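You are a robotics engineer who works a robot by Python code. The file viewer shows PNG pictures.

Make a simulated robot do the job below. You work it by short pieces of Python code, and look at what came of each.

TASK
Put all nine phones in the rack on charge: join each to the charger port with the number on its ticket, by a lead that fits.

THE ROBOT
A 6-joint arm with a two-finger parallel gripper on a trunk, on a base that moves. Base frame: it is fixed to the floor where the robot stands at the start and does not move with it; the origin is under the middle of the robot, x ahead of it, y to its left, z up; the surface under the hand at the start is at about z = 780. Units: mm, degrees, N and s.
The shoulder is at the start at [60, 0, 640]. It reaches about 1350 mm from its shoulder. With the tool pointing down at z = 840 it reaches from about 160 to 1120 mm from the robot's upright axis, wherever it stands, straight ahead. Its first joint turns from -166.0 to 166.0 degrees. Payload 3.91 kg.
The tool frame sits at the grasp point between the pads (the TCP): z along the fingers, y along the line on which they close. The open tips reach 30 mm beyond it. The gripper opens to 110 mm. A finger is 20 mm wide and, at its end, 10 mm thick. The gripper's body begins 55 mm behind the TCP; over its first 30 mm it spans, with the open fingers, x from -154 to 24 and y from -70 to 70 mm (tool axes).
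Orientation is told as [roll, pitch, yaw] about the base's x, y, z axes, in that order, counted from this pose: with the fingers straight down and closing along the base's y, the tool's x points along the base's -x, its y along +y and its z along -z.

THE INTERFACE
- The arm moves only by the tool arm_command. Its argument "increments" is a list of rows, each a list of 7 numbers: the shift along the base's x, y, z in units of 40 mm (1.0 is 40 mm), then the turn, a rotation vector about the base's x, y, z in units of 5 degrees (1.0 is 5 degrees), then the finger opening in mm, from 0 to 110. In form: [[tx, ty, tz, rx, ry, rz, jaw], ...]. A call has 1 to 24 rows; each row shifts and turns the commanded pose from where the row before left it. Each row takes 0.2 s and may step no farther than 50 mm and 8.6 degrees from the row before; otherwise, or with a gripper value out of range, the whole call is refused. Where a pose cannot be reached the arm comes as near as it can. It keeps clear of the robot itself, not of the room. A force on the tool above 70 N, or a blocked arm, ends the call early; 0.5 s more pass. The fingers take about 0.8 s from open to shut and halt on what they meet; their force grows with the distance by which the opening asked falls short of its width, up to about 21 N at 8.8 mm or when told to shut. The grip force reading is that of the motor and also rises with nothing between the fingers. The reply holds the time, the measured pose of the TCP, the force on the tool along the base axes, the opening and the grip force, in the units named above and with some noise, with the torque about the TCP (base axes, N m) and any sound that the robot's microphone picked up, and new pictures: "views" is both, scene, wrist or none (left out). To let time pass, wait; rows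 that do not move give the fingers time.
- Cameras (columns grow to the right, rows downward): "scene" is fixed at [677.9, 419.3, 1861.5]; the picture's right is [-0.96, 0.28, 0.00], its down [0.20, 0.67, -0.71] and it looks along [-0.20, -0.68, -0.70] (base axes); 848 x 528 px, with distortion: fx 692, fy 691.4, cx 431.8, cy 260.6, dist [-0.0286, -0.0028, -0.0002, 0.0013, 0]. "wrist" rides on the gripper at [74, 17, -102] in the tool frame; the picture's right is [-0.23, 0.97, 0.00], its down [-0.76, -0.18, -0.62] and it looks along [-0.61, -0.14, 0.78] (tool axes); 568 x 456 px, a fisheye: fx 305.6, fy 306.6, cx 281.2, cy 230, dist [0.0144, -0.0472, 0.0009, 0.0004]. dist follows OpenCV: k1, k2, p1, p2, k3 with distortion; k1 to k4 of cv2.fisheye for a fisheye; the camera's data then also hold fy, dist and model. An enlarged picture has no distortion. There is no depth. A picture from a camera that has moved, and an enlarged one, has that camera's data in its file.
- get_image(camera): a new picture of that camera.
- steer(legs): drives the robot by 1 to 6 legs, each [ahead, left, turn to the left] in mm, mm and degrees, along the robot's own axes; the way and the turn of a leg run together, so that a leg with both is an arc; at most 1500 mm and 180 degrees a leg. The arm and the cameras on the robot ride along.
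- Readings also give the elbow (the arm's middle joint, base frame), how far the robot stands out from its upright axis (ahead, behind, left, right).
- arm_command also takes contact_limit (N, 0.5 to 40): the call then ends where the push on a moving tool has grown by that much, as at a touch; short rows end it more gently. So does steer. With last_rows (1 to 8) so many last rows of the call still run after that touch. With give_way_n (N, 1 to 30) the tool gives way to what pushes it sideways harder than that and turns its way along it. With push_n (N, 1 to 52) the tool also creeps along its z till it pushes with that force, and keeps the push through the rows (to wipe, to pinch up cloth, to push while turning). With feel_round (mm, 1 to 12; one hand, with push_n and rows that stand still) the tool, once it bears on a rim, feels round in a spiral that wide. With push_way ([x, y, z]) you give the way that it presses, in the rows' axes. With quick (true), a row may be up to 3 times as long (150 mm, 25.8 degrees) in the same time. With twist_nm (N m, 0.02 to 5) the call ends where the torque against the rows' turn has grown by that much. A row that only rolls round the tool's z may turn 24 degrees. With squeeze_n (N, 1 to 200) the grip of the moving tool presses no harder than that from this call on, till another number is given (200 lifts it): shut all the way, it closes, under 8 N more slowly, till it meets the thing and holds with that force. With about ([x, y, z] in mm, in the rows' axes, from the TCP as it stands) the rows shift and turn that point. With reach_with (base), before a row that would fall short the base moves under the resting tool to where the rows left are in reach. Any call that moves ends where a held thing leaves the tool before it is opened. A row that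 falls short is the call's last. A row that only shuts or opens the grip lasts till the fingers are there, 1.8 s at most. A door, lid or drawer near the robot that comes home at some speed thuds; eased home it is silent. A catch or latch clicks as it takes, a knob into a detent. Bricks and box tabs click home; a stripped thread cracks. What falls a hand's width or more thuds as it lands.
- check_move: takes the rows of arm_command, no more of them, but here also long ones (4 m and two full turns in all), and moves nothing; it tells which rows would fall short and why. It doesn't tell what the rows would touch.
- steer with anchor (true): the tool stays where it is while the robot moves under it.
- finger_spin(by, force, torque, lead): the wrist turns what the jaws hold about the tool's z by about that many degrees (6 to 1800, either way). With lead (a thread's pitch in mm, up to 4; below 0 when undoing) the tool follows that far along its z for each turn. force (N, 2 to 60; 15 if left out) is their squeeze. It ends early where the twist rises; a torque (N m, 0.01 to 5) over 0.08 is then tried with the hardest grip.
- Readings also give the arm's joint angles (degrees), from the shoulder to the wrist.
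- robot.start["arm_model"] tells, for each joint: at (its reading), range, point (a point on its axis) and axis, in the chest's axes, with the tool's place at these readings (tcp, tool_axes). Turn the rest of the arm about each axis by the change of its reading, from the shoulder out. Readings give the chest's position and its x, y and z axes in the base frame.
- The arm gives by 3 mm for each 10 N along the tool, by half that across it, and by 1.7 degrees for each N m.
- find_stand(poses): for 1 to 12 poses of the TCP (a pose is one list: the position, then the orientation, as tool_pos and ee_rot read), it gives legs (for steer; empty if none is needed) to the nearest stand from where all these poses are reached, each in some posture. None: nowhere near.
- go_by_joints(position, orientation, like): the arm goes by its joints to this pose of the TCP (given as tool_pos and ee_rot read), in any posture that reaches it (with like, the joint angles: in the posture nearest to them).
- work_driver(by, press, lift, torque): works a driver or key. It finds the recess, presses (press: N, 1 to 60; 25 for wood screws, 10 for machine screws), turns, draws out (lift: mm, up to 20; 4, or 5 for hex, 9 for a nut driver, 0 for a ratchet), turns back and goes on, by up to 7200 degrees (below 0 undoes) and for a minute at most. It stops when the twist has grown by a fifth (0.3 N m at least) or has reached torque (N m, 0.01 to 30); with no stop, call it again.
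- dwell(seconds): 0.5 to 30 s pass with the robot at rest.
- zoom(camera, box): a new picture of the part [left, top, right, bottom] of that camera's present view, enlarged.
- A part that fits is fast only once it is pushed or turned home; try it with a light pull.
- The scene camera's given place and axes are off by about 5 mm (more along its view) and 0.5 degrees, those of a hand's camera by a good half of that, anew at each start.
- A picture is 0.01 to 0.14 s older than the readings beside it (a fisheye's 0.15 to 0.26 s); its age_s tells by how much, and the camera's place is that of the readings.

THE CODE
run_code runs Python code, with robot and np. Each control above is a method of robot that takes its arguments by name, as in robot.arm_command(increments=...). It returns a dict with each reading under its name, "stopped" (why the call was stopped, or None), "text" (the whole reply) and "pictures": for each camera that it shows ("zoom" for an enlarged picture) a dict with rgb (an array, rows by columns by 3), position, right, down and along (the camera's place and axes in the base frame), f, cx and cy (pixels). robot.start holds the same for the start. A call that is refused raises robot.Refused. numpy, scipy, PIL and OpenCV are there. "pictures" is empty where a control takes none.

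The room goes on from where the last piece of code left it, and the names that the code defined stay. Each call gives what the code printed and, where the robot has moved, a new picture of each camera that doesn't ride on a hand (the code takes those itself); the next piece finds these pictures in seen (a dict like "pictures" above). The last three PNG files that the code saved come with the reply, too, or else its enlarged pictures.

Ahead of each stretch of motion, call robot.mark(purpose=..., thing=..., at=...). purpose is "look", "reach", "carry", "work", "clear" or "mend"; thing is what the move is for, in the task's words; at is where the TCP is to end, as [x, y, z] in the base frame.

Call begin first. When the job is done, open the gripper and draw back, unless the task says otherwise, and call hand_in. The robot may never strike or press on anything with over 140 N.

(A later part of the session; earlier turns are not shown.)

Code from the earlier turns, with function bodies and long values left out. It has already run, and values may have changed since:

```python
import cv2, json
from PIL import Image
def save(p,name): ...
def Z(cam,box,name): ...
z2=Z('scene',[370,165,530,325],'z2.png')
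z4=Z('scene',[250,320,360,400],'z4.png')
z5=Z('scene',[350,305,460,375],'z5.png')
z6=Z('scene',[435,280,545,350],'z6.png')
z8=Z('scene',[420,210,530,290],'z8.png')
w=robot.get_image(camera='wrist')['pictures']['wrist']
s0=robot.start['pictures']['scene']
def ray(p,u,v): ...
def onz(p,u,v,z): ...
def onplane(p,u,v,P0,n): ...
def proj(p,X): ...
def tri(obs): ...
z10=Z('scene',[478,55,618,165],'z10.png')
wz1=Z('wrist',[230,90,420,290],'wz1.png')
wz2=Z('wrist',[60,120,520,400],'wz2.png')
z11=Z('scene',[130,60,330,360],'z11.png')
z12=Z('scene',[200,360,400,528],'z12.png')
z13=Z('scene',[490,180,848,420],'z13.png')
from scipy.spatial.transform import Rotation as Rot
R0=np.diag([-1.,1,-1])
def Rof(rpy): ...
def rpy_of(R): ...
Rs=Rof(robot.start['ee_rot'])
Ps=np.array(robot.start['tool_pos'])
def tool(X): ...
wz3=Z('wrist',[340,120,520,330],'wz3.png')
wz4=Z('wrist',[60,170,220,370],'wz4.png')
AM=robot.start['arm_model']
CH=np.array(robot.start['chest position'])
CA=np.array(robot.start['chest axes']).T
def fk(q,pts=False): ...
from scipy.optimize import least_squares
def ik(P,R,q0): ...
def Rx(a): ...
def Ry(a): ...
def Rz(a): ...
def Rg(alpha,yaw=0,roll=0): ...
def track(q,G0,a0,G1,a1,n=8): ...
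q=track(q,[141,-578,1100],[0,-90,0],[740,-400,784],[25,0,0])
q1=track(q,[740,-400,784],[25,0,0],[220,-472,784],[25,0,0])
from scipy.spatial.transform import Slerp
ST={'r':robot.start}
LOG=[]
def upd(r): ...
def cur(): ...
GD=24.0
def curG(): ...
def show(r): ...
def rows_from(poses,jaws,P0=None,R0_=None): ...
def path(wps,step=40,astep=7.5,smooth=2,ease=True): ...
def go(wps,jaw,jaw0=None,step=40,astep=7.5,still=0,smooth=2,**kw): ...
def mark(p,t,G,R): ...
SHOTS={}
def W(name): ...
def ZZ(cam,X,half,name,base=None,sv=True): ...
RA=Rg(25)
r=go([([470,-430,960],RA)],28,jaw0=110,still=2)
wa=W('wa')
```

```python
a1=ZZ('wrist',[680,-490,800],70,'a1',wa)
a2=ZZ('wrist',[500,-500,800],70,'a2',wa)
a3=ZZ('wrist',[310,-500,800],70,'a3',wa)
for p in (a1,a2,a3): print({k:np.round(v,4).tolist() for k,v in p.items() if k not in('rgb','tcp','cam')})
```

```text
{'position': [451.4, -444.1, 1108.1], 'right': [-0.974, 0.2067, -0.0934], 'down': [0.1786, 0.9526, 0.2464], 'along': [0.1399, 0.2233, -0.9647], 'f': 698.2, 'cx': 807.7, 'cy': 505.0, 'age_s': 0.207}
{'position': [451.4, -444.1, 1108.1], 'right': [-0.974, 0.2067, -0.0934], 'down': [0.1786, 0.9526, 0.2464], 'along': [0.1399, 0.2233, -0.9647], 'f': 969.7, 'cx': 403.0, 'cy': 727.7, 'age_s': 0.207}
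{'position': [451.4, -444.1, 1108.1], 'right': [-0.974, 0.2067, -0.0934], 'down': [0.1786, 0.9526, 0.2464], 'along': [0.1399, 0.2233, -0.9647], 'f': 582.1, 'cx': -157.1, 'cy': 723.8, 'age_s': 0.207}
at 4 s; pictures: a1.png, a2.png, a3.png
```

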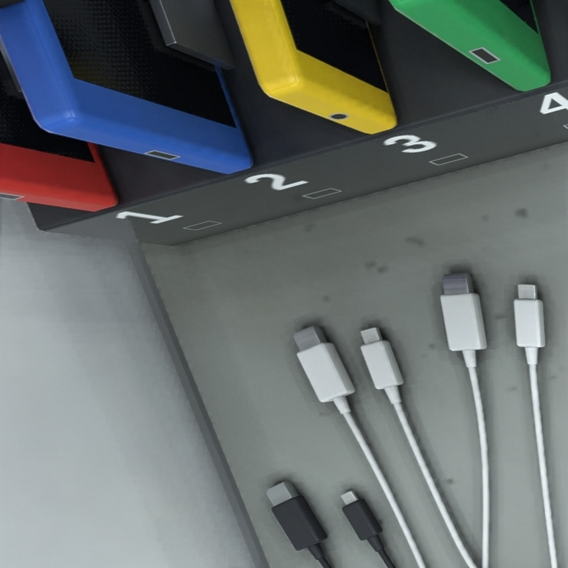

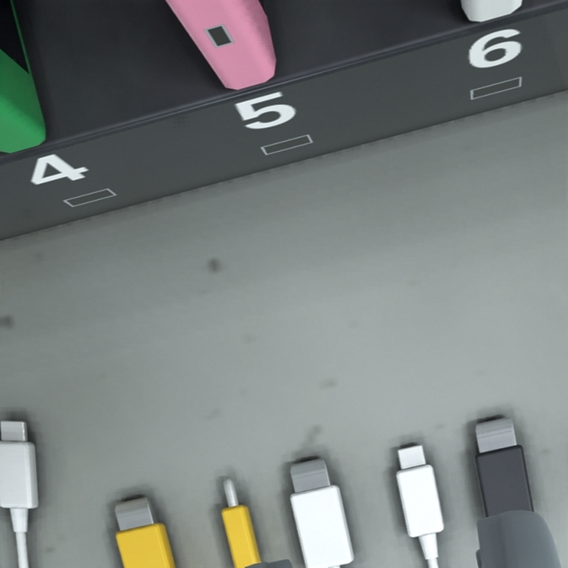

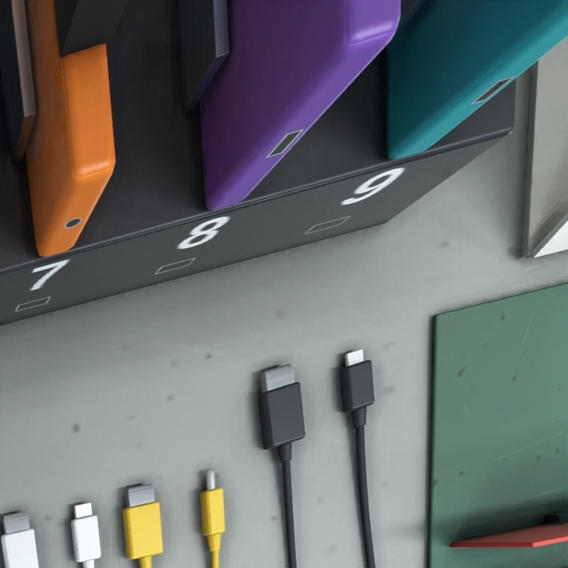

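```python
from scipy.ndimage import map_coordinates, gaussian_filter
from scipy.optimize import minimize
EX=np.array([1.,0,0]);EY=np.array([0,1.,0]);EZ=np.array([0,0,1.])
def rect(p,O,e1,e2,hw,hh,s):
    a=np.arange(-hw,hw+1e-6,s); b=np.arange(-hh,hh+1e-6,s); A,B=np.meshgrid(a,b)
    X=np.array(O)+A[...,None]*np.array(e1)+B[...,None]*np.array(e2)
    uv=proj(p,X.reshape(-1,3)).reshape(A.shape+(2,)).astype(np.float32)
    return cv2.remap(p['rgb'],uv[...,0],uv[...,1],cv2.INTER_CUBIC),A,B
def outline(kind,w_,h_,n=80):
    t=(np.arange(n)+.5)/n
    if kind=='round':
        return np.stack([w_/2*np.cos(2*np.pi*t),h_/2*np.sin(2*np.pi*t)],1)
    k=n//4; s=(np.arange(k)+.5)/k-.5
    return np.r_[np.c_[s*w_,0*s-h_/2],np.c_[s*w_,0*s+h_/2],np.c_[0*s-w_/2,s*h_],np.c_[0*s+w_/2,s*h_]]
def find_port(p,C,w_=13.6,h_=5.8,sx=10,sz=20,free=True):
    s=.1; im,A,B=rect(p,C,-EX,-EZ,sx+10,sz+6,s); g=im.astype(np.float32).mean(2)
    rid=gaussian_filter(g,1.5)-gaussian_filter(g,7); rid=np.clip(rid,-12,20)
    T=np.zeros((int(h_/s)+21,int(w_/s)+21),np.float32); cv2.rectangle(T,(10,10),(T.shape[1]-11,T.shape[0]-11),1,3); T=gaussian_filter(T,1.5)-gaussian_filter(T,7)
    m=cv2.matchTemplate(rid,T,cv2.TM_CCOEFF_NORMED); _,sc,_,loc=cv2.minMaxLoc(m)
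    a=A[0,0]+(loc[0]+(T.shape[1]-1)/2)*s; b=B[0,0]+(loc[1]+(T.shape[0]-1)/2)*s
    g2=gaussian_filter(g,2)
    def cost(x):
        o=outline('rect',x[2],x[3]); c,sn=np.cos(x[4]/20),np.sin(x[4]/20); o=o@np.array([[c,sn],[-sn,c]])+x[:2]
        return -map_coordinates(g2,[(o[:,1]-B[0,0])/s,(o[:,0]-A[0,0])/s],order=1).mean()
    x0=np.array([a,b,w_,h_,0]); x=minimize(cost,x0,method='Nelder-Mead',options={'initial_simplex':np.r_[[x0],x0+np.eye(5)*.25],'xatol':.005,'fatol':.001}).x
    X=np.array(C)-EX*x[0]-EZ*x[1]
    vis,_,_=rect(p,X,-EX,-EZ,10,6,.1)
    return X,proj(p,X)[0],x[2:4],sc,vis
def sheet(ims,name,cols=3):
    h=max(i.shape[0] for i in ims); w_=max(i.shape[1] for i in ims); rows=(len(ims)+cols-1)//cols
    S=np.zeros((rows*(h+4),cols*(w_+4),3),np.uint8)
    for k,i in enumerate(ims): S[(k//cols)*(h+4):(k//cols)*(h+4)+i.shape[0],(k%cols)*(w_+4):(k%cols)*(w_+4)+i.shape[1]]=i
    Image.fromarray(S).save(name)
PX=[738.6-62.25*i for i in range(9)]
OBS=[]; ims=[]
for i in range(9):
    C=[PX[i],-543,795]
    p=ZZ('wrist',C,24,f'wa_p{i+1}',wa,sv=False); X,uv,sz,sc,vis=find_port(p,C,sx=8,sz=22); ims.append(vis); print('w',i+1,X,sz.round(2).tolist(),round(sc,2))
    OBS.append((f'wa_p{i+1}',f'port{i+1}',uv,'wa'))
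for i in range(9):
    C=[PX[i],-539.5,797]
    if i in (0,1,2,3,8): p=ZZ('scene',C,30,f'sc_p{i+1}',sv=False)
    elif i in(6,7): p=z8; SHOTS[f'sc_p{i+1}']=z8; z8['cam']='scene'
    else: p=z2; SHOTS[f'sc_p{i+1}']=z2; z2['cam']='scene'
    X,uv,sz,sc,vis=find_port(p,C,sx=4,sz=4); ims.append(vis); print('s',i+1,np.round(X,2).tolist(),sz.round(2).tolist(),round(sc,2))
    OBS.append((f'sc_p{i+1}',f'port{i+1}',uv,'scene'))
sheet(ims,'sheet.png',3)
```

```text
w 1 [ 734.9 -543.   795.9] [11.43, 0.0] 0.26
w 2 [ 658.6 -543.   814.6] [0.0, 4.11] 0.36
w 3 [ 605.4 -543.   818.6] [12.83, 5.81] 0.62
w 4 [ 548.3 -543.   817.7] [12.9, 5.81] 0.65
w 5 [ 490.8 -543.   816.9] [12.94, 5.83] 0.67
w 6 [ 433.1 -543.   816.3] [13.01, 5.84] 0.7
w 7 [ 375.1 -543.   815.6] [13.08, 5.86] 0.73
w 8 [ 314.9 -543.   814.7] [9.11, 5.77] 0.46
w 9 [ 223.2 -543.   769.2] [-1.14, 4.37] 0.36
s 1 [738.77, -539.5, 801.27] [14.18, 4.35] 0.46
s 2 [677.71, -539.5, 799.42] [11.29, 0.01] 0.45
s 3 [614.25, -539.5, 799.61] [13.9, -0.19] 0.46
s 4 [552.05, -539.5, 802.45] [13.8, 5.71] 0.46
s 5 [490.05, -539.5, 796.9] [14.1, 6.4] 0.41
s 6 [427.89, -539.5, 797.2] [13.91, 6.4] 0.4
s 7 [365.4, -539.5, 794.0] [13.8, -0.0] 0.43
s 8 [303.2, -539.5, 794.23] [13.9, 0.17] 0.43
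s 9 [243.12, -539.5, 794.36] [9.56, -0.08] 0.45
at 4 s; pictures: sheet.png
```

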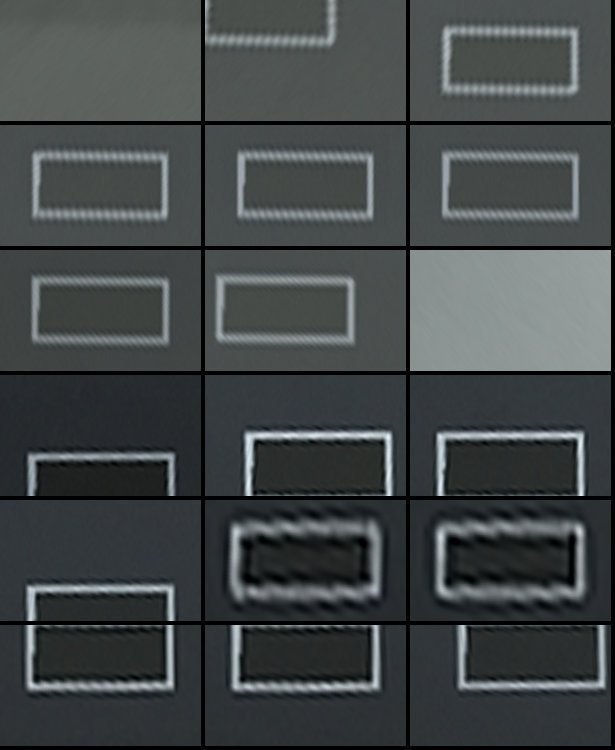

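```python
def find_port(p,C,w_=14.0,h_=6.3,sx=6,sz=10,kind='rect',dark=False):
    s=.1; im,A,B=rect(p,C,-EX,-EZ,sx+w_/2+2,sz+h_/2+2,s); g=im.astype(np.float32).mean(2) if not dark else im.astype(np.float32).max(2)
    if dark:   # dark inside against a light rim
        T=np.ones((int(h_/s)+13,int(w_/s)+13),np.float32)
        if kind=='rect': T[6:-6,6:-6]=0
        else: cv2.ellipse(T,(T.shape[1]//2,T.shape[0]//2),(int(w_/s/2),int(h_/s/2)),0,0,360,0,-1)
        m=cv2.matchTemplate(gaussian_filter(g,1),gaussian_filter(T,1.5),cv2.TM_CCOEFF_NORMED)
    else:
        rid=np.clip(gaussian_filter(g,1.5)-gaussian_filter(g,7),-12,20)
        T=np.zeros((int(h_/s)+21,int(w_/s)+21),np.float32); cv2.rectangle(T,(10,10),(T.shape[1]-11,T.shape[0]-11),1,3); T=gaussian_filter(T,1.5)-gaussian_filter(T,7)
        m=cv2.matchTemplate(rid,T,cv2.TM_CCOEFF_NORMED)
    _,sc,_,loc=cv2.minMaxLoc(m)
    a=A[0,0]+(loc[0]+(T.shape[1]-1)/2)*s; b=B[0,0]+(loc[1]+(T.shape[0]-1)/2)*s
    g2=gaussian_filter(g,1.8)
    def samp(x,d):
        o=outline(kind,x[2]+2*d,x[3]+2*d); c,sn=np.cos(x[4]/20),np.sin(x[4]/20); o=o@np.array([[c,sn],[-sn,c]])+x[:2]
        return map_coordinates(g2,[(o[:,1]-B[0,0])/s,(o[:,0]-A[0,0])/s],order=1).mean()
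    def cost(x):
        pen=1e3*(max(0,abs(x[2]-w_)-.9)**2+max(0,abs(x[3]-h_)-.9)**2+max(0,abs(x[4])-1)**2)
        return pen+((samp(x,-.2)-samp(x,.2)) if dark else -samp(x,0))
    x0=np.array([a,b,w_,h_,0]); x=minimize(cost,x0,method='Nelder-Mead',options={'initial_simplex':np.r_[[x0],x0+np.eye(5)*.15],'xatol':.005,'fatol':.001}).x
    X=np.array(C)-EX*x[0]-EZ*x[1]
    vis,_,_=rect(p,X,-EX,-EZ,10,7,.1); vis=vis.copy(); vis[70,::4]=(255,0,0); vis[::4,100]=(255,0,0)
    return X,proj(p,X)[0],x[2:4],sc,vis
OBS=[]; ims=[]
for i in range(9):
    C=[PX[i]+3.5,-550.8,794]
    p=ZZ('wrist',C,24,f'wa_p{i+1}',wa,sv=False); X,uv,sz,sc,vis=find_port(p,C,sx=5,sz=7); ims.append(vis); print('w',i+1,np.round(X,2).tolist(),sz.round(2).tolist(),round(sc,2))
    OBS.append((f'wa_p{i+1}',f'port{i+1}',uv,'wa'))
for i in range(9):
    C=[PX[i],-539.5,797]; p=SHOTS[f'sc_p{i+1}']
    X,uv,sz,sc,vis=find_port(p,C,sx=2,sz=2); ims.append(vis); print('s',i+1,np.round(X,2).tolist(),sz.round(2).tolist(),round(sc,2))
    OBS.append((f'sc_p{i+1}',f'port{i+1}',uv,'scene'))
sheet(ims,'sheet.png',3)
PZ=[873.2,869.4,861.4,873.9,870,874.3,862.2,874.6,870.4]; KIND=['C','L','B','C','L','C','B','C','L']
ims=[]
for i in range(9):
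    C=[PX[i]+4,-551,PZ[i]-3]
    p=ZZ('wrist',C,24,f'wa_s{i+1}',wa,sv=False); ims.append(rect(p,C,-EX,-EZ,12,16,.125)[0])
sheet(ims,'sheet2.png',5)
```

```text
w 1 [740.1, -550.8, 797.45] [13.69, 6.24] 0.72
w 2 [678.88, -550.8, 796.82] [13.73, 6.25] 0.76
w 3 [617.6, -550.8, 795.76] [13.82, 6.28] 0.78
w 4 [555.94, -550.8, 794.81] [13.91, 6.28] 0.8
w 5 [493.95, -550.8, 793.96] [13.98, 6.3] 0.8
w 6 [431.65, -550.8, 793.35] [14.02, 6.3] 0.81
w 7 [369.12, -550.8, 792.47] [14.11, 6.32] 0.8
w 8 [306.14, -550.8, 791.4] [14.19, 6.37] 0.75
w 9 [243.16, -550.8, 790.78] [14.23, 6.35] 0.72
s 1 [738.7, -539.5, 795.95] [14.0, 6.4] 0.81
s 2 [676.35, -539.5, 796.25] [14.0, 6.4] 0.79
s 3 [614.2, -539.5, 796.39] [14.0, 6.47] 0.79
s 4 [552.05, -539.5, 796.44] [14.0, 6.42] 0.79
s 5 [490.05, -539.5, 796.92] [14.1, 6.34] 0.57
s 6 [427.9, -539.5, 797.22] [13.91, 6.44] 0.58
s 7 [365.4, -539.5, 797.15] [14.0, 6.4] 0.76
s 8 [303.15, -539.5, 797.3] [14.0, 6.5] 0.75
s 9 [241.0, -539.5, 797.55] [14.0, 6.4] 0.79
at 4 s; pictures: sheet.png, sheet2.png
```

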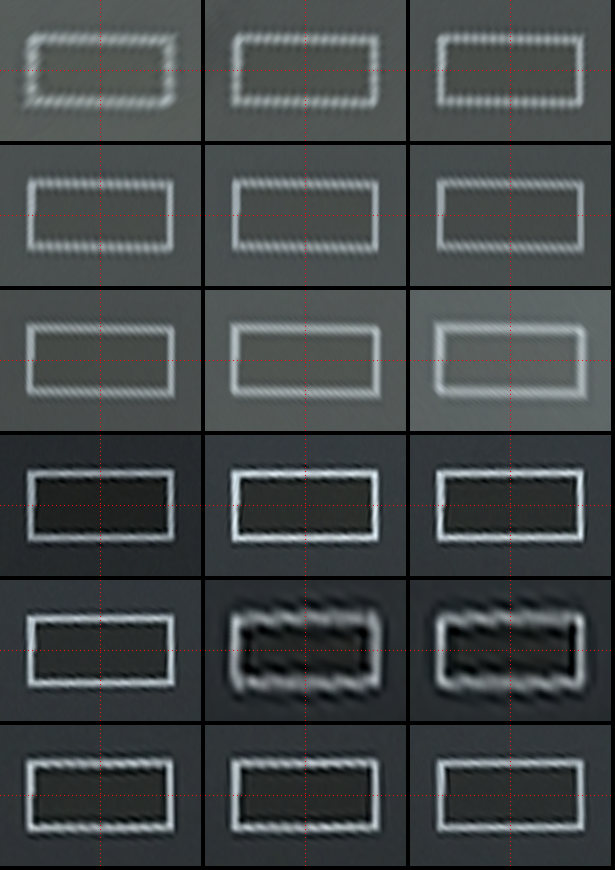

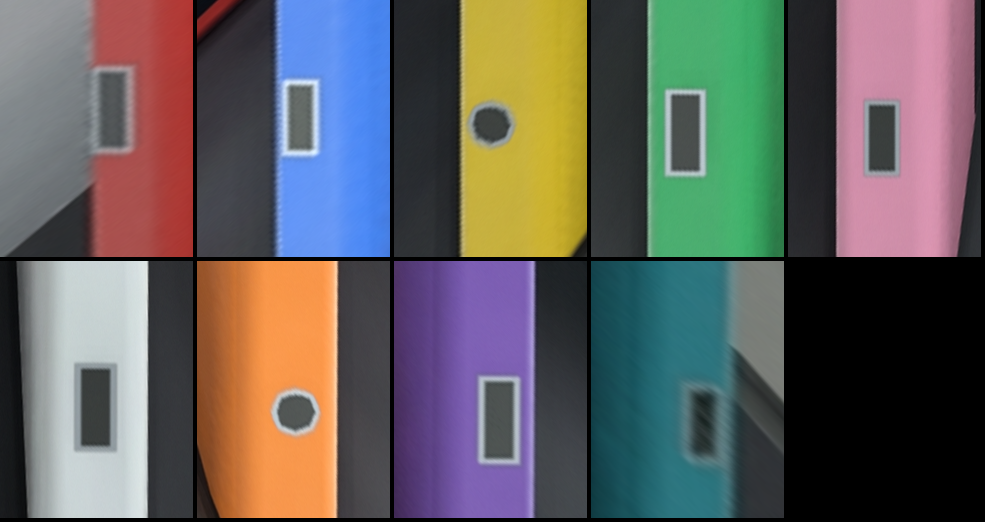

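```python
SZ={'C':(3.6,9.4,'rect'),'L':(3.0,8.0,'rect'),'B':(4.4,4.4,'round')}
def find_sock(p,C,i,sx=4,sz=5):
    a,b,k=SZ[KIND[i]]; return find_port(p,C,a,b,sx,sz,k,True)
ims=[]
for i in range(9):
    C=[PX[i]+3,-551,PZ[i]-2.5]; p=SHOTS[f'wa_s{i+1}']
    X,uv,sz,sc,vis=find_sock(p,C,i); ims.append(vis); print('w',i+1,np.round(X,2).tolist(),sz.round(2).tolist(),round(sc,2))
    OBS.append((f'wa_s{i+1}',f'sock{i+1}',uv,'wa'))
for i in range(9):
    C=[PX[i],-539.5,PZ[i]]
    if i in (0,1,2,3): p=ZZ('scene',C,30,f'sc_s{i+1}',sv=False)
    elif i in(5,6,7,8): p=z8; SHOTS[f'sc_s{i+1}']=z8
    else: p=z2; SHOTS[f'sc_s{i+1}']=z2
    X,uv,sz,sc,vis=find_sock(p,C,i,2,2); ims.append(vis); print('s',i+1,np.round(X,2).tolist(),sz.round(2).tolist(),round(sc,2))
    OBS.append((f'sc_s{i+1}',f'sock{i+1}',uv,'scene'))
sheet(ims,'sheet.png',5)
P,R=cur()
f1=ZZ('wrist',P+R@np.array([0,0,15]),70,'f1',wa)
for s_ in (-1,1): print(proj(f1,[P+R@np.array([x,s_*y,z]) for x,y,z in [(10,14.1,30),(-10,14.1,30),(10,24.1,30),(10,14.1,0)]]))
f2=ZZ('scene',P+np.array([0,30,100]),90,'f2'); print(proj(f2,wa['position']))
```

```text
w 1 [740.55, -551.0, 872.55] [3.3, 9.5] 0.94
w 2 [679.5, -551.0, 867.75] [3.1, 8.1] 0.99
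w 3 [617.98, -551.0, 858.88] [4.55, 4.4] 0.97
w 4 [556.1, -551.0, 870.35] [3.5, 9.5] 0.98
w 5 [493.9, -551.0, 865.8] [3.2, 8.2] 0.99
w 6 [431.45, -551.0, 869.05] [3.6, 9.7] 0.99
w 7 [368.81, -551.0, 856.34] [4.64, 4.4] 0.97
w 8 [305.75, -551.0, 867.79] [3.6, 9.59] 0.99
w 9 [242.62, -551.0, 863.15] [2.82, 7.87] 0.92
s 1 [738.91, -539.5, 873.05] [3.59, 9.7] 0.98
s 2 [676.82, -539.5, 869.19] [3.2, 8.2] 0.98
s 3 [614.61, -539.5, 861.14] [4.56, 4.52] 0.98
s 4 [552.55, -539.5, 873.55] [3.6, 9.7] 0.98
s 5 [490.6, -539.5, 870.05] [3.2, 8.3] 0.97
s 6 [428.35, -539.5, 874.1] [3.6, 9.8] 0.97
s 7 [366.03, -539.5, 862.05] [4.61, 4.52] 0.98
s 8 [303.92, -539.5, 874.5] [3.64, 9.61] 0.98
s 9 [241.61, -539.5, 870.65] [3.2, 8.28] 0.98
[[155.4 182.1]
 [198.5 311.7]
 [ 79.4 198.2]
 [131.3 318.4]]
[[378.1 134.9]
 [404.9 271.5]
 [460.1 117.5]
 [396.9 266.5]]
[[426.1 165.9]]
at 4 s; pictures: sheet.png, f1.png, f2.png
```

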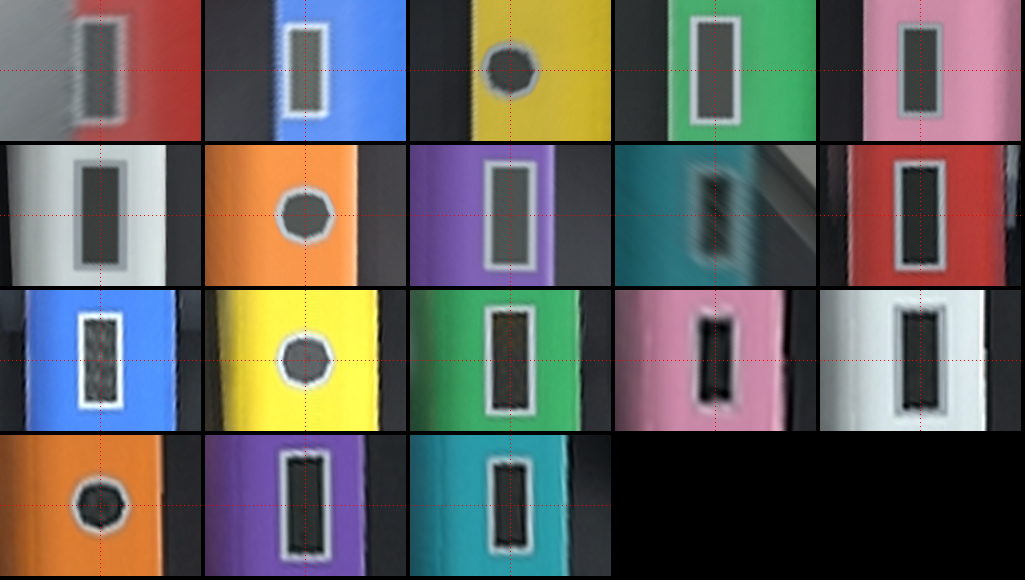

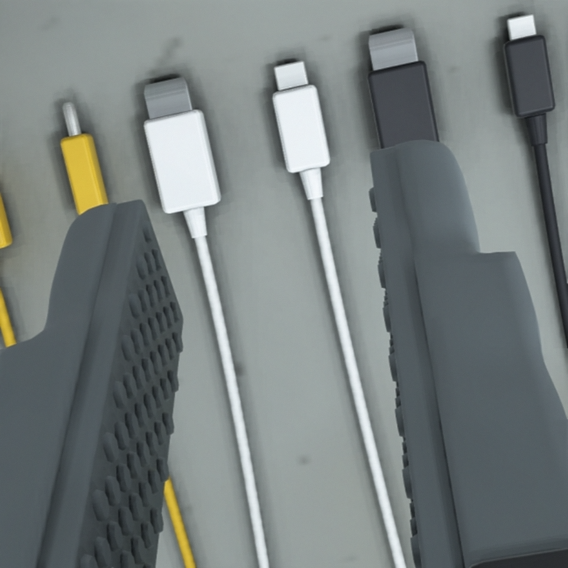

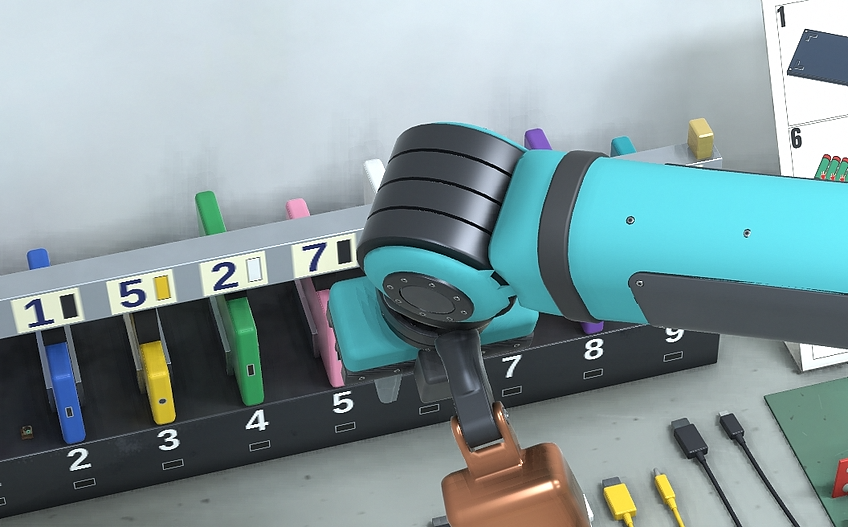

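```python
CAL={'w':np.zeros(6),'s':np.zeros(6)}
def corr(p,cw=None,cs=None,dp=None):
    """picture with corrected camera place"""
    cw=CAL['w'] if cw is None else cw; cs=CAL['s'] if cs is None else cs
    q=dict(p); A=np.array([p['right'],p['down'],p['along']],float).T; pos=np.array(p['position'],float)
    if abs(pos[2]-1861.5)<1:
        A=A@Rot.from_rotvec(np.radians(cs[3:])).as_matrix(); pos=pos+cs[:3]
    else:
        pos=pos+A@cw[:3]; A=A@Rot.from_rotvec(np.radians(cw[3:])).as_matrix()
        if dp is not None:
            pos=pos+dp[:3]; A=Rot.from_rotvec(np.radians(dp[3:])).as_matrix()@A
    q['position']=pos;q['right'],q['down'],q['along']=A.T; return q
SHOTS['wz1']=wz1; SHOTS['z6']=z6; SHOTS['z2']=z2;SHOTS['a1']=a1;SHOTS['a2']=a2;SHOTS['a3']=a3;SHOTS['z4']=z4;SHOTS['z5']=z5; SHOTS['z8']=z8
for k in ('wz1',): SHOTS[k]['tcp']=(Ps,Rs)
wz3['tcp']=(Ps,Rs); wz4['tcp']=(Ps,Rs); SHOTS['wz3']=wz3; SHOTS['wz4']=wz4
# points on the table plane (blotches, mat corner)
OBS+=[('z5','tb1',(209,61),'scene'),('a2','tb1',(214,265),'wa'),('z4','tb2',(489,48),'scene'),('a1','tb2',(418,241),'wa'),('z4','tb3',(665,8),'scene'),('a1','tb3',(521,213),'wa'),
      ('z6','tb4',(218,193),'scene'),('a3','tb4',(76,428),'wa'),('z6','tb5',(416,100),'scene'),('a3','tb5',(208,356),'wa'),('wz1','tb5',(325,257),'w0'),('wz1','tb4',(327,297),'w0'),
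      ('z6','mat',(746,41),'scene'),('a3','mat',(434,315),'wa'),('wz1','mat',(285,56),'w0')]
FING=[('f1',(10,-14.1,30),(143,199)),('f1',(10,14.1,30),(372,149)),('f1',(-10,-14.1,30),(183,322)),('wz3',(10,55.1,30),(116,132)),('wz3',(-10,55.1,30),(116,208)),('wz4',(10,-55.1,30),(438,80)),('wz4',(-10,-55.1,30),(470,141))]
PT={}
def BA(verbose=True,extra=None):
    names=sorted({o[1] for o in OBS}); poses=sorted({o[3] for o in OBS if o[3]!='scene'})
    X0=[]
    for n in names:
        if n in PT: X0.append(PT[n])
        else: X0.append(tri([(corr(SHOTS[o[0]]),*o[2]) for o in OBS if o[1]==n])[0])
    x0=np.r_[CAL['w'],CAL['s'],CAL.get('tz',780),CAL.get('fg',np.zeros(2)),np.ravel(X0),np.zeros(6*len(poses))]
    def un(x): return x[:6],x[6:12],x[12],x[13:15],dict(zip(names,x[15:15+3*len(names)].reshape(-1,3))),dict(zip(poses,x[15+3*len(names):].reshape(-1,6)))
    def f(x,rep=False):
        cw,cs,tz,fg,X,dp=un(x); r=[]; cache={}
        for sh,n,uv,ps in OBS:
            if sh not in cache: cache[sh]=corr(SHOTS[sh],cw,cs,dp.get(ps))
            sg=.5 if n[:4] in('port','sock') else 1.5
            e=(proj(cache[sh],X[n])[0]-uv); r+=list(e/sg)
            if rep and np.abs(e).max()>2.5*sg: print('  res',sh,n,e)
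        for sh,pt,uv in FING:
            P,R=SHOTS[sh]['tcp']; pt=np.array(pt,float); pt=pt-np.array([np.sign(pt[0])*fg[0],0,fg[1]])
            e=proj(corr(SHOTS[sh],cw,cs),P+R@pt)[0]-uv; r+=list(e/3)
            if rep and np.abs(e).max()>5: print('  fres',sh,pt,e)
        r+=list(cw[:3]/2)+list(cw[3:]/.3)+list(cs[:3]/6)+list(cs[3:]/.5)+[(tz-780)/4]+list(fg/.7)
        for d in dp.values(): r+=list(d[:3]/.25)+list(d[3:]/.07)
        for n in names:
            if n[:2]=='tb': r.append((X[n][2]-tz)/.1)
        Pp=np.array([X[f'port{i+1}'] for i in range(9)]); Ss=np.array([X[f'sock{i+1}'] for i in range(9)])
        r+=list((Pp[:,2]-Pp[:,2].mean())/.05)+list(np.diff(Pp,2,axis=0).ravel()/.05)
        if extra: r+=extra(X,tz)
        return np.array(r)
    s=least_squares(f,x0,loss='soft_l1',f_scale=2); cw,cs,tz,fg,X,dp=un(s.x)
    CAL.update(w=cw,s=cs,tz=tz,fg=fg,dp=dp); PT.update(X)
    if verbose:
        f(s.x,True); sd=np.sqrt(np.diag(np.linalg.inv(s.jac.T@s.jac)))
        print('cost',round(s.cost,1),'n',len(s.fun),'cw',cw.round(2).tolist(),sd[:6].round(2).tolist(),'cs',cs.round(2).tolist(),'tz',round(tz,2),round(sd[12],2),'fg',fg)
        for i in range(9): print(i+1,PT[f'port{i+1}'].round(2).tolist(),PT[f'sock{i+1}'].round(2).tolist())
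        print({k:v.round(2).tolist() for k,v in dp.items()})
BA()
tz=CAL['tz']
print('band right',[onz(corr(a1),u,v,tz) for u,v in [(146,262),(270,567)]],'band left',[onz(corr(a1),u,v,tz) for u,v in [(133,262),(251,567)]])
print('scene table edge',[onz(corr(z12),u,v,tz) for u,v in [(262,0),(318,437)]], 'back',onz(corr(z13),90,88,tz))
for u,v in [(307,0),(405,320)]: print('corner',[onplane(corr(z11),u,v,[0,y,0],EY) for y in (-720,-740)])
print('A1',onz(corr(z4),177,420,tz+8),onz(corr(a1),302,521,tz+8))
```

```text
res wz1 tb5 [-29.7 -37.7]
  fres f1 [ -9.8 -14.1  29.9] [6.1 1.5]
cost 105.7 n 178 cw [0.97, -1.24, -1.4, 0.14, 0.14, -0.16] [0.35, 0.65, 0.99, 0.17, 0.1, 0.18] cs [-5.1, -4.21, -17.78, 0.65, -0.38, 0.32] tz 778.36 1.49 fg [0.2 0.1]
1 [739.34, -552.1, 797.36] [739.28, -551.91, 873.14]
2 [677.52, -552.04, 797.36] [677.51, -551.79, 869.18]
3 [615.7, -551.97, 797.36] [615.68, -551.7, 861.13]
4 [553.9, -551.89, 797.36] [553.92, -551.63, 873.17]
5 [492.11, -551.84, 797.36] [492.11, -551.63, 869.23]
6 [430.31, -551.8, 797.36] [430.32, -551.52, 873.22]
7 [368.51, -551.75, 797.36] [368.52, -551.6, 861.1]
8 [306.71, -551.7, 797.36] [306.73, -551.48, 873.15]
9 [244.92, -551.65, 797.36] [244.81, -551.59, 868.95]
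{'w0': [-0.06, 0.01, -0.01, 0.01, 0.03, 0.01], 'wa': [0.06, -0.01, 0.04, 0.02, -0.02, 0.0]}
band right [array([ 793.2, -549.5,  778.4]), array([ 792.2, -388.8,  778.4])] band left [array([ 800.1, -551. ,  778.4]), array([ 803.3, -390.7,  778.4])]
scene table edge [array([ 794. , -483.8,  778.4]), array([ 792.9, -181.6,  778.4])] back [ 141.5 -721.7  778.4]
corner [array([ 803., -720., 1295.]), array([ 805.3, -740. , 1285.3])]
corner [array([ 800.1, -720. ,  882.9]), array([ 802.4, -740. ,  865.9])]
A1 [ 762.1 -409.   786.4] [ 756.  -410.7  786.4]
at 4 s; pictures: none, as the robot has not moved
```

```python
OBS=[o for o in OBS if not(o[0]=='wz1' and o[1]=='tb5')]
BA()
tz=CAL['tz']
P,R=cur()
g1=ZZ('scene',P+R@np.array([0,0,-90]),45,'g1',sv=False); c=corr(g1); im=g1['rgb'].copy()
def box(c,im,P,R,xs,ys,zs,col):
    pts=np.array([[x,y,z] for x in xs for y in ys for z in zs],float); uv=proj(c,P+pts@R.T)
    for a in range(8):
        for b in range(a):
            if bin(a^b).count('1')==1: cv2.line(im,tuple(int(v) for v in uv[a]),tuple(int(v) for v in uv[b]),col,1,cv2.LINE_AA)
box(c,im,P,R,(-24,24),(-55,55),(-55,-110),(255,0,0)); Image.fromarray(im).save('g1.png')
def top(p,C,hw=25,hh=30,s=.125,z=None,grid=True):
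    im,A,B=rect(corr(p),C,-EX,EY,hw,hh,s); im=im.copy()
    if grid:
        for a in np.arange(np.ceil((C[0]-hw)/10)*10,C[0]+hw,10):
            u=int(round((C[0]-a+hw)/s)); im[::6,min(u,im.shape[1]-1)]=(255,0,0); cv2.putText(im,str(int(a)),(u-12,10),0,.35,(255,0,0),1)
        for b in np.arange(np.ceil((C[1]-hh)/10)*10,C[1]+hh,10):
            v=int(round((b-C[1]+hh)/s)); im[min(v,im.shape[0]-1),::6]=(255,0,0); cv2.putText(im,str(int(b)),(0,v-2),0,.35,(255,0,0),1)
    return im
h1=ZZ('wrist',[492,-443,786],36,'h1',wa,sv=False); h2=ZZ('wrist',[745,-408,786],30,'h2',wa,sv=False);h3=ZZ('scene',[745,-408,786],42,'h3',sv=False)
sheet([top(h1,[492,-443,tz+8],35),top(z5,[492,-443,tz+8],35),top(h2,[745,-408,tz+8],35),top(h3,[745,-408,tz+8],35)],'sheet.png',2)
```

```text
fres f1 [ -9.8 -14.1  30. ] [5.8 1.8]
cost 18.7 n 176 cw [0.9, -1.44, -1.46, 0.09, 0.19, -0.22] [0.35, 0.63, 0.99, 0.16, 0.1, 0.18] cs [-4.76, -0.73, -13.56, 0.61, -0.41, 0.25] tz 776.29 1.45 fg [0.2 0. ]
1 [740.81, -552.34, 795.75] [740.78, -552.19, 871.89]
2 [678.69, -552.36, 795.75] [678.71, -552.15, 867.92]
3 [616.59, -552.37, 795.75] [616.58, -552.14, 859.84]
4 [554.49, -552.39, 795.75] [554.52, -552.16, 871.95]
5 [492.39, -552.43, 795.75] [492.41, -552.24, 868.01]
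6 [430.29, -552.48, 795.75] [430.32, -552.21, 872.03]
7 [368.17, -552.51, 795.75] [368.21, -552.38, 859.85]
8 [306.06, -552.54, 795.75] [306.12, -552.34, 871.99]
9 [243.94, -552.58, 795.75] [243.9, -552.53, 867.78]
{'w0': [-0.04, 0.06, 0.0, 0.04, 0.02, 0.02], 'wa': [0.05, -0.05, 0.03, 0.0, -0.04, 0.01]}
at 4 s; pictures: g1.png, sheet.png
```

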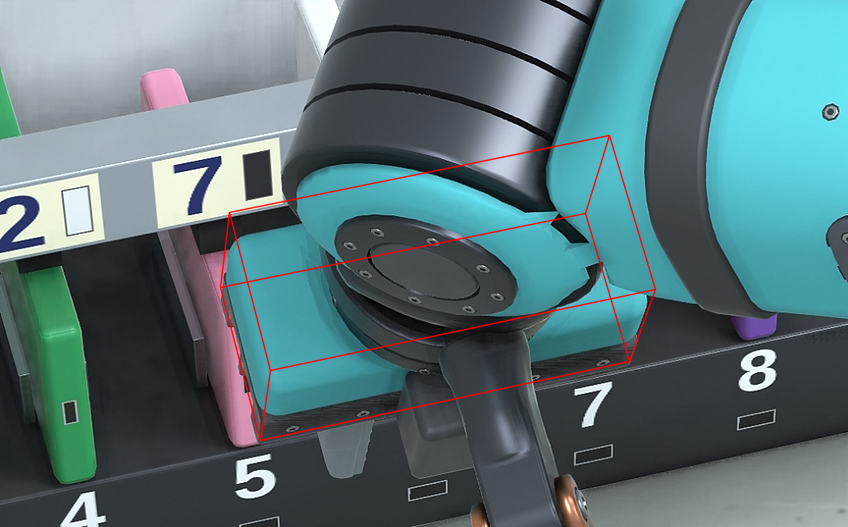

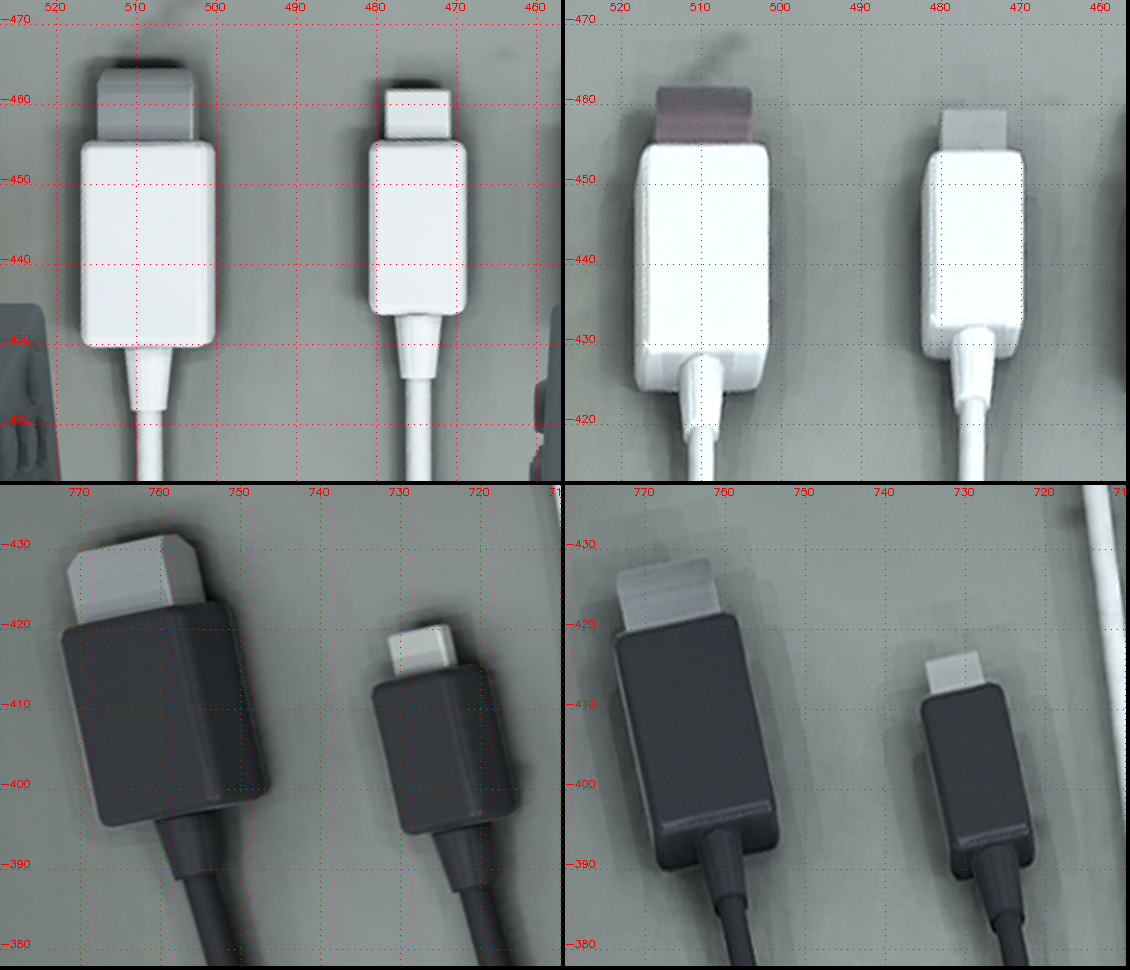

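```python
R1=Rg(25,11,-7)
r=go([([725,-400,860],R1)],28,still=2)
wb=W('wb')
ims=[]
def obs_rack(base,tag,ports=(),socks=(),half=24,show_=True):
    ims=[]
    for i in ports:
        C=PT[f'port{i}']; nm=f'{tag}_p{i}'; p=ZZ('wrist',C,half,nm,corr(base),sv=False)
        X,uv,sz,sc,vis=find_port(corr(p),C,sx=3,sz=5); ims.append(vis); print('port',i,(X-C).round(2).tolist(),sz.round(2).tolist(),round(sc,2))
        if sc>.55: OBS.append((nm,f'port{i}',uv,tag))
    for i in socks:
        C=PT[f'sock{i}']; nm=f'{tag}_s{i}'; p=ZZ('wrist',C,half,nm,corr(base),sv=False)
        X,uv,sz,sc,vis=find_sock(corr(p),C,i-1,3,4); ims.append(vis); print('sock',i,(X-C).round(2).tolist(),sz.round(2).tolist(),round(sc,2))
        if sc>.88: OBS.append((nm,f'sock{i}',uv,tag))
    return ims
print(proj(corr(wb),[PT[f'port{i}'] for i in range(1,6)]))
```

```text
t 6.4 stop None G [726.01, -400.58, 860.84] rot [-7.9, 24.9, 97.7] F [0.2, 0.2, -0.4] T [0.02, 0.0, 0.0] gap 28.2 0.1 q [26.6, 11.2, 0.0, 98.7, -20.2, 50.5, -115.8]
   > mean force: [0.67, -0.58, -0.2]
   > joints allow a turn about the tool's z of: [280.0, -50.0]
[[275.7 -16.7]
 [360.2 -20. ]
 [441.  -10.4]
 [507.3   9.4]
 [555.6  33.5]]
at 6 s; pictures: scene, wb.png
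```

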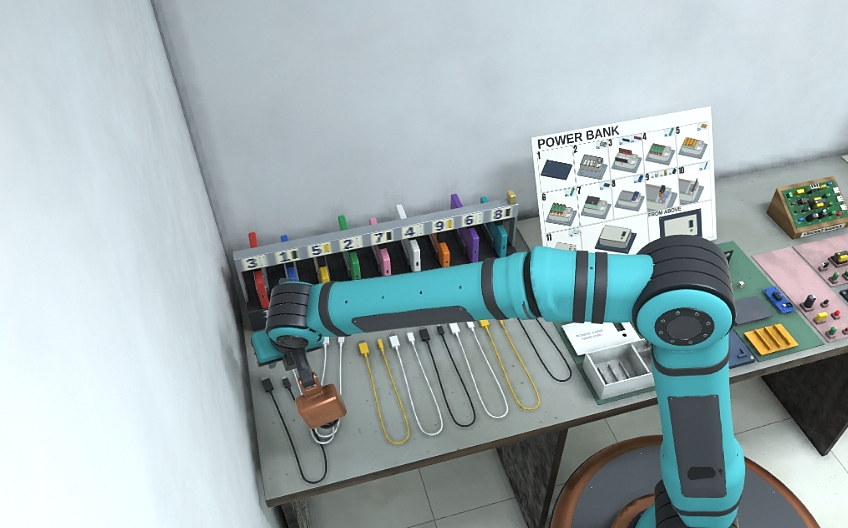

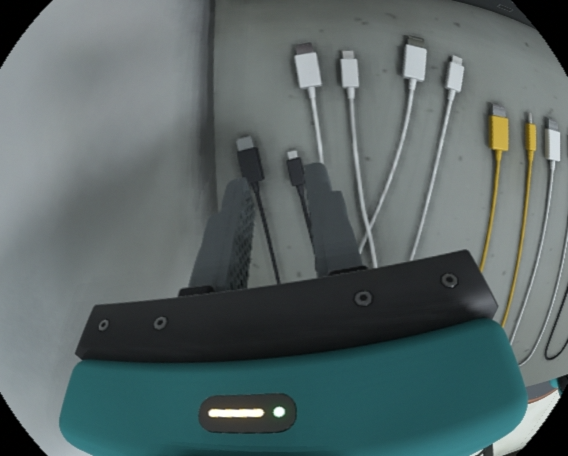

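```python
b1=ZZ('wrist',[748,-408,782],40,'b1',corr(wb))
b2=ZZ('wrist',[668,-480,782],90,'b2',corr(wb))
print(proj(corr(b2),[PT['tb2'],PT['tb3'],PT['tb1']]))
b3=ZZ('wrist',[795,-440,776],60,'b3',corr(wb))
print('table edge',[onz(corr(z12),u,v,tz) for u,v in [(262,0),(318,437)]], 'back',onz(corr(z13),90,88,tz))
for u,v in [(307,0),(405,320)]: print('corner',[onplane(corr(z11),u,v,[0,y,0],EY) for y in (-725,-735)])
```

```text
[[259.7 171.4]
 [452.3 143. ]
 [757.   96.4]]
table edge [array([ 795.7, -484. ,  776.3]), array([ 794.3, -180.3,  776.3])] back [ 140.1 -723.9  776.3]
corner [array([ 805.6, -725. , 1293.8]), array([ 806.7, -735. , 1289. ])]
corner [array([ 802.6, -725. ,  878.1]), array([ 803.7, -735. ,  869.6])]
at 6 s; pictures: b1.png, b2.png, b3.png
```

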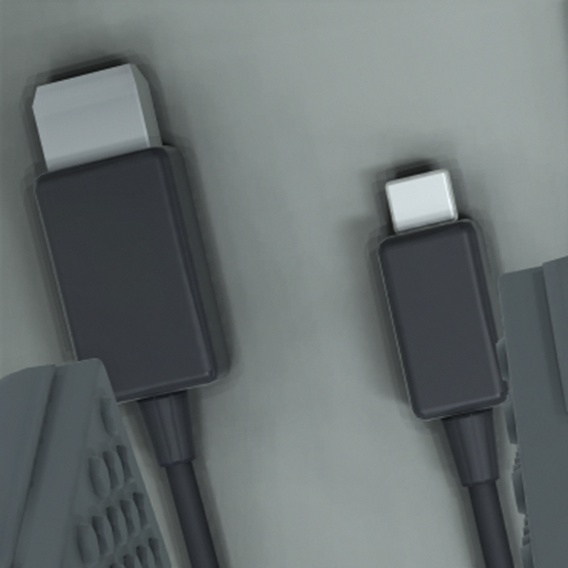

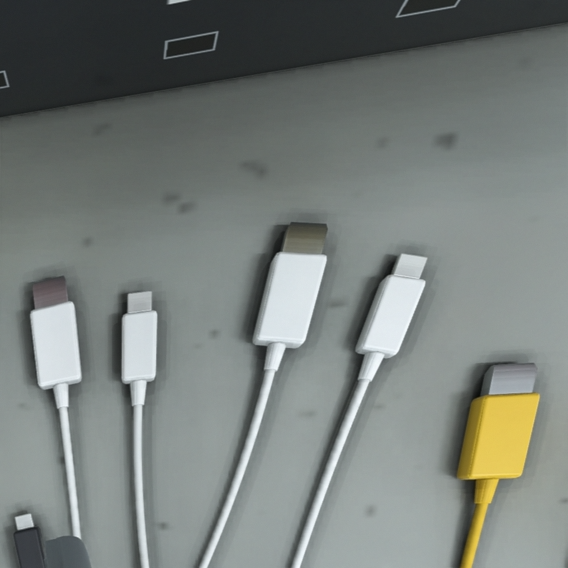

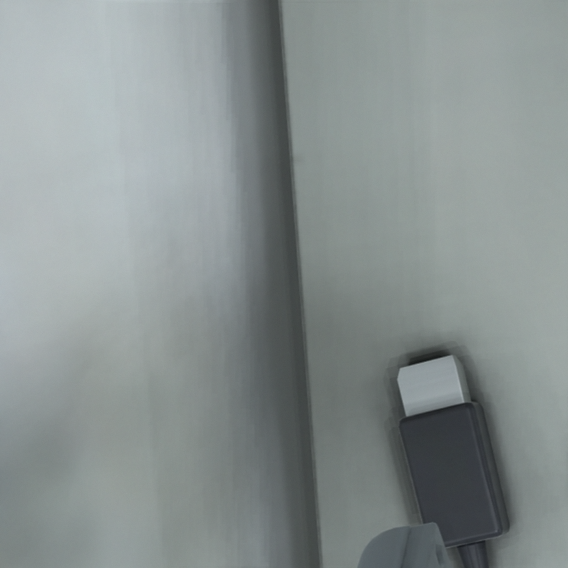

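```python
def blob(p,X,rad=3):
    s=.15; im,A,B=rect(corr(p),X,EX,EY,12,12,s); g=im.astype(np.float32).mean(2)
    d=gaussian_filter(g,1.0/s)-gaussian_filter(g,2.5/s); d[(A**2+B**2)>rad**2]=1e3
    i,j=np.unravel_index(d.argmin(),d.shape); Y=np.array(X)+EX*A[i,j]+EY*B[i,j]
    return proj(corr(p),Y)[0],d[i,j]
seeds={'tb6':(324,122),'tb7':(720,282),'tb8':(478,351),'tb9':(429,81),'tb10':(492,169),'tb2':(489,48),'tb3':(665,8)}
OBS=[o for o in OBS if o[1] not in seeds]
for n,uv in seeds.items():
    X=onz(corr(z4),*uv,tz)
    for sh,tag in (('z4','scene'),('a1','wa'),('b2','wb')):
        u,d=blob(SHOTS[sh],X,2.2)
        if d<-1.5 and not(n=='tb3' and sh=='z4'): OBS.append((sh,n,u,tag))
        print(n,sh,u,round(float(d),1),end=' | ')
    print()
X,uv,sz,sc,vis=find_port(corr(b2),PT['port2'],sx=3,sz=5); print(X-PT['port2'],sz,sc); OBS.append(('b2','port2',uv,'wb'))
BA(); tz=CAL['tz']
# plug models: body width, length, thickness; tip width, length, thickness.  origin: middle of the body's front face; +y toward the lead
PM={'A':(16.4,26,8,12,9.5,4.5),'C':(12,22,6.5,8.3,6.7,2.5),'L':(10,20,5.5,6.7,5.5,1.8),'B':(7.5,21,7.5,3.4,8,3.4)}
def sil(c,O,R,lo,hi,skip=None,n=14,rr=0.0):
    """silhouette samples of a box: 3D point, outward 3D normal"""
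    cam=R.T@(np.array(c['position'])-O); pts=[];nrm=[]
    for ax in range(3):
        a,b=[k for k in range(3) if k!=ax]
        for sa in (0,1):
            for sb in (0,1):
                va=(cam[a]>hi[a]) if sa else (cam[a]<lo[a]); vb=(cam[b]>hi[b]) if sb else (cam[b]<lo[b])
                if va==vb: continue
                L=hi[ax]-lo[ax]; m=max(2,int(L*n/20))
                for t in np.linspace(.14,.86,m):
                    p=np.zeros(3);p[ax]=lo[ax]+t*L;p[a]=(hi if sa else lo)[a];p[b]=(hi if sb else lo)[b]
                    dn=np.zeros(3);dn[a]=2*sa-1;dn[b]=2*sb-1
                    e=np.zeros(3);e[ax]=1; nn=np.cross(e,p-cam); nn/=np.linalg.norm(nn); nn*=np.sign(nn@dn)
                    p=p-rr*dn+rr*nn
                    if skip is None or not skip(p,ax): pts.append(p);nrm.append(nn)
    return O+np.array(pts)@R.T,np.array(nrm)@R.T
def plug_pts(c,O,R,k,dims=None,ymax=99):
    bw,bl,bt,tw,tl,tt=PM[k] if dims is None else dims
    p1,n1=sil(c,O,R,np.array([-bw/2,0,-bt/2]),np.array([bw/2,bl,bt/2]),lambda p,ax:(p[1]>bl-1.5 and abs(p[0])<3.2 and ax==0) or p[1]>ymax,n=24,rr=.9)
    p2,n2=sil(c,O,R,np.array([-tw/2,-tl,-tt/2]),np.array([tw/2,0,tt/2]),lambda p,ax:p[1]>-2.0,n=30,rr=(1.7 if k=='B' else .3))
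    return np.r_[p1,p2],np.r_[n1,n2]
def edge_score(c,g,pts,nr,d=.22):
    a=proj(c,pts+d*nr);b=proj(c,pts-d*nr)
    va=np.stack([map_coordinates(g[...,i],[a[:,1],a[:,0]],order=1,mode='nearest') for i in range(3)],1)
    vb=np.stack([map_coordinates(g[...,i],[b[:,1],b[:,0]],order=1,mode='nearest') for i in range(3)],1)
    return np.sqrt(np.linalg.norm(va-vb,axis=1)+1).mean()
def draw_plug(p,O,R,k,dims=None,ymax=99):
    c=corr(p); im=p['rgb'].copy(); pts,_=plug_pts(c,O,R,k,dims,ymax)
    for u,v in proj(c,pts): cv2.circle(im,(int(round(u*8)),int(round(v*8))),10,(255,0,0),-1,cv2.LINE_AA,3)
    return im
def fit_table(ps,k,O,yaw,rng=2.5,ymax=99,freez=False):
    cs=[corr(p) for p in ps]; z=CAL['tz']+PM[k][2]/2; best=None
    def pose(x): return np.array([x[0],x[1],z+(x[3] if freez else 0)]),Rz(x[2])
    x=np.array([O[0],O[1],yaw,0.])
    for d,st in ((1.0,rng/2),(.5,.5),(.22,.2)):
        gs=[gaussian_filter(p['rgb'].astype(np.float32),(s_,s_,0)) for p in ps for s_ in [max(.7,.6*d*p['f']/np.linalg.norm(p['position']-pose(x)[0]))]]
        def cost(x): 
            o,r=pose(x); return -sum(edge_score(c,g,*plug_pts(c,o,r,k,None,ymax),d) for c,g in zip(cs,gs))
        x=minimize(cost,x,method='Nelder-Mead',options={'initial_simplex':np.r_[[x],x+np.diag([st,st,3*st,st])],'xatol':.02,'fatol':.002}).x
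    o,r=pose(x); return o,x[2],-cost(x)/len(ps)
for k,O,yw in (('A',[766,-421,0],11),('L',[730.5,-413,0],11)):
    for p in (b1,h2,h3):
        o,y_,sc=fit_table([p],k,O,yw); print(k,o.round(2).tolist(),round(y_,1),round(sc,2))
    o,y_,sc=fit_table([b1,h2,h3],k,O,yw,freez=True); print(k,'all',o.round(2).tolist(),round(y_,1),round(sc,2))
    if k=='A': oA,yA=o,y_
    else: oS,yS=o,y_
sheet([draw_plug(b1,oA,Rz(yA),'A'),draw_plug(b1,oS,Rz(yS),'L'),draw_plug(h2,oA,Rz(yA),'A'),draw_plug(h2,oS,Rz(yS),'L')],'sheet.png',2)
```

```text
tb6 z4 [322.8 122.2] -10.0 | tb6 a1 [325.8 298.4] -7.0 | tb6 b2 [ 87.7 241.7] -7.9 | 
tb7 z4 [719.6 281.3] -14.1 | tb7 a1 [573.6 445.7] -16.7 | tb7 b2 [370.2 510.8] -11.5 | 
tb8 z4 [479.3 350.3] -15.7 | tb8 a1 [450. 481.] -12.7 | tb8 b2 [163.1 525.6] -12.1 | 
tb9 z4 [426.1  82.7] -11.6 | tb9 a1 [381.2 269.6] -8.4 | tb9 b2 [186.6 207.2] -8.6 | 
tb10 z4 [488.1 168.7] -11.2 | tb10 a1 [431.6 345.8] -7.3 | tb10 b2 [216.5 334.3] -6.8 | 
tb2 z4 [495.8  48. ] -8.7 | tb2 a1 [418.3 241.4] -7.3 | tb2 b2 [260.8 171.2] -7.7 | 
tb3 z4 [665.6   8.9] -7.0 | tb3 a1 [522.2 212.4] -14.2 | tb3 b2 [447.8 139.9] -14.3 | 
[2.  0.  1.5] [13.9  6.2] 0.8385907411575317
  fres f1 [ 9.8 14.1 29.9] [-5.1  3.6]
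  fres f1 [ -9.8 -14.1  29.9] [6.3 1.8]
cost 23.6 n 221 cw [0.93, -1.08, -1.75, 0.19, 0.15, -0.09] [0.35, 0.57, 0.98, 0.13, 0.08, 0.11] cs [-2.6, 3.62, -10.89, 0.67, -0.37, 0.37] tz 775.93 1.23 fg [0.2 0.1]
1 [742.08, -553.83, 795.09] [741.98, -553.52, 871.62]
2 [679.68, -553.7, 795.1] [679.64, -553.33, 867.62]
3 [617.3, -553.55, 795.1] [617.24, -553.18, 859.49]
4 [554.92, -553.4, 795.09] [554.91, -553.02, 871.65]
5 [492.56, -553.28, 795.1] [492.53, -552.95, 867.69]
6 [430.19, -553.17, 795.1] [430.19, -552.75, 871.75]
7 [367.83, -553.05, 795.1] [367.86, -552.77, 859.51]
8 [305.47, -552.92, 795.1] [305.53, -552.56, 871.68]
9 [243.12, -552.8, 795.09] [243.05, -552.62, 867.42]
{'w0': [-0.06, 0.05, -0.0, 0.03, 0.03, 0.02], 'wa': [0.18, -0.1, 0.12, -0.02, -0.07, 0.01], 'wb': [-0.11, 0.04, -0.09, 0.02, 0.03, -0.02]}
A [768.25, -422.08, 779.93] 14.1 5.73
A [766.3, -422.24, 779.93] 14.0 6.43
A [767.98, -422.04, 779.93] 10.8 5.17
A all [768.05, -422.39, 778.17] 11.2 4.99
L [732.94, -414.95, 778.68] 11.7 7.73
L [731.86, -414.91, 778.68] 10.7 6.87
L [731.13, -411.18, 778.68] 11.2 4.89
L all [732.34, -414.89, 778.98] 13.6 6.16
at 6 s; pictures: sheet.png
```

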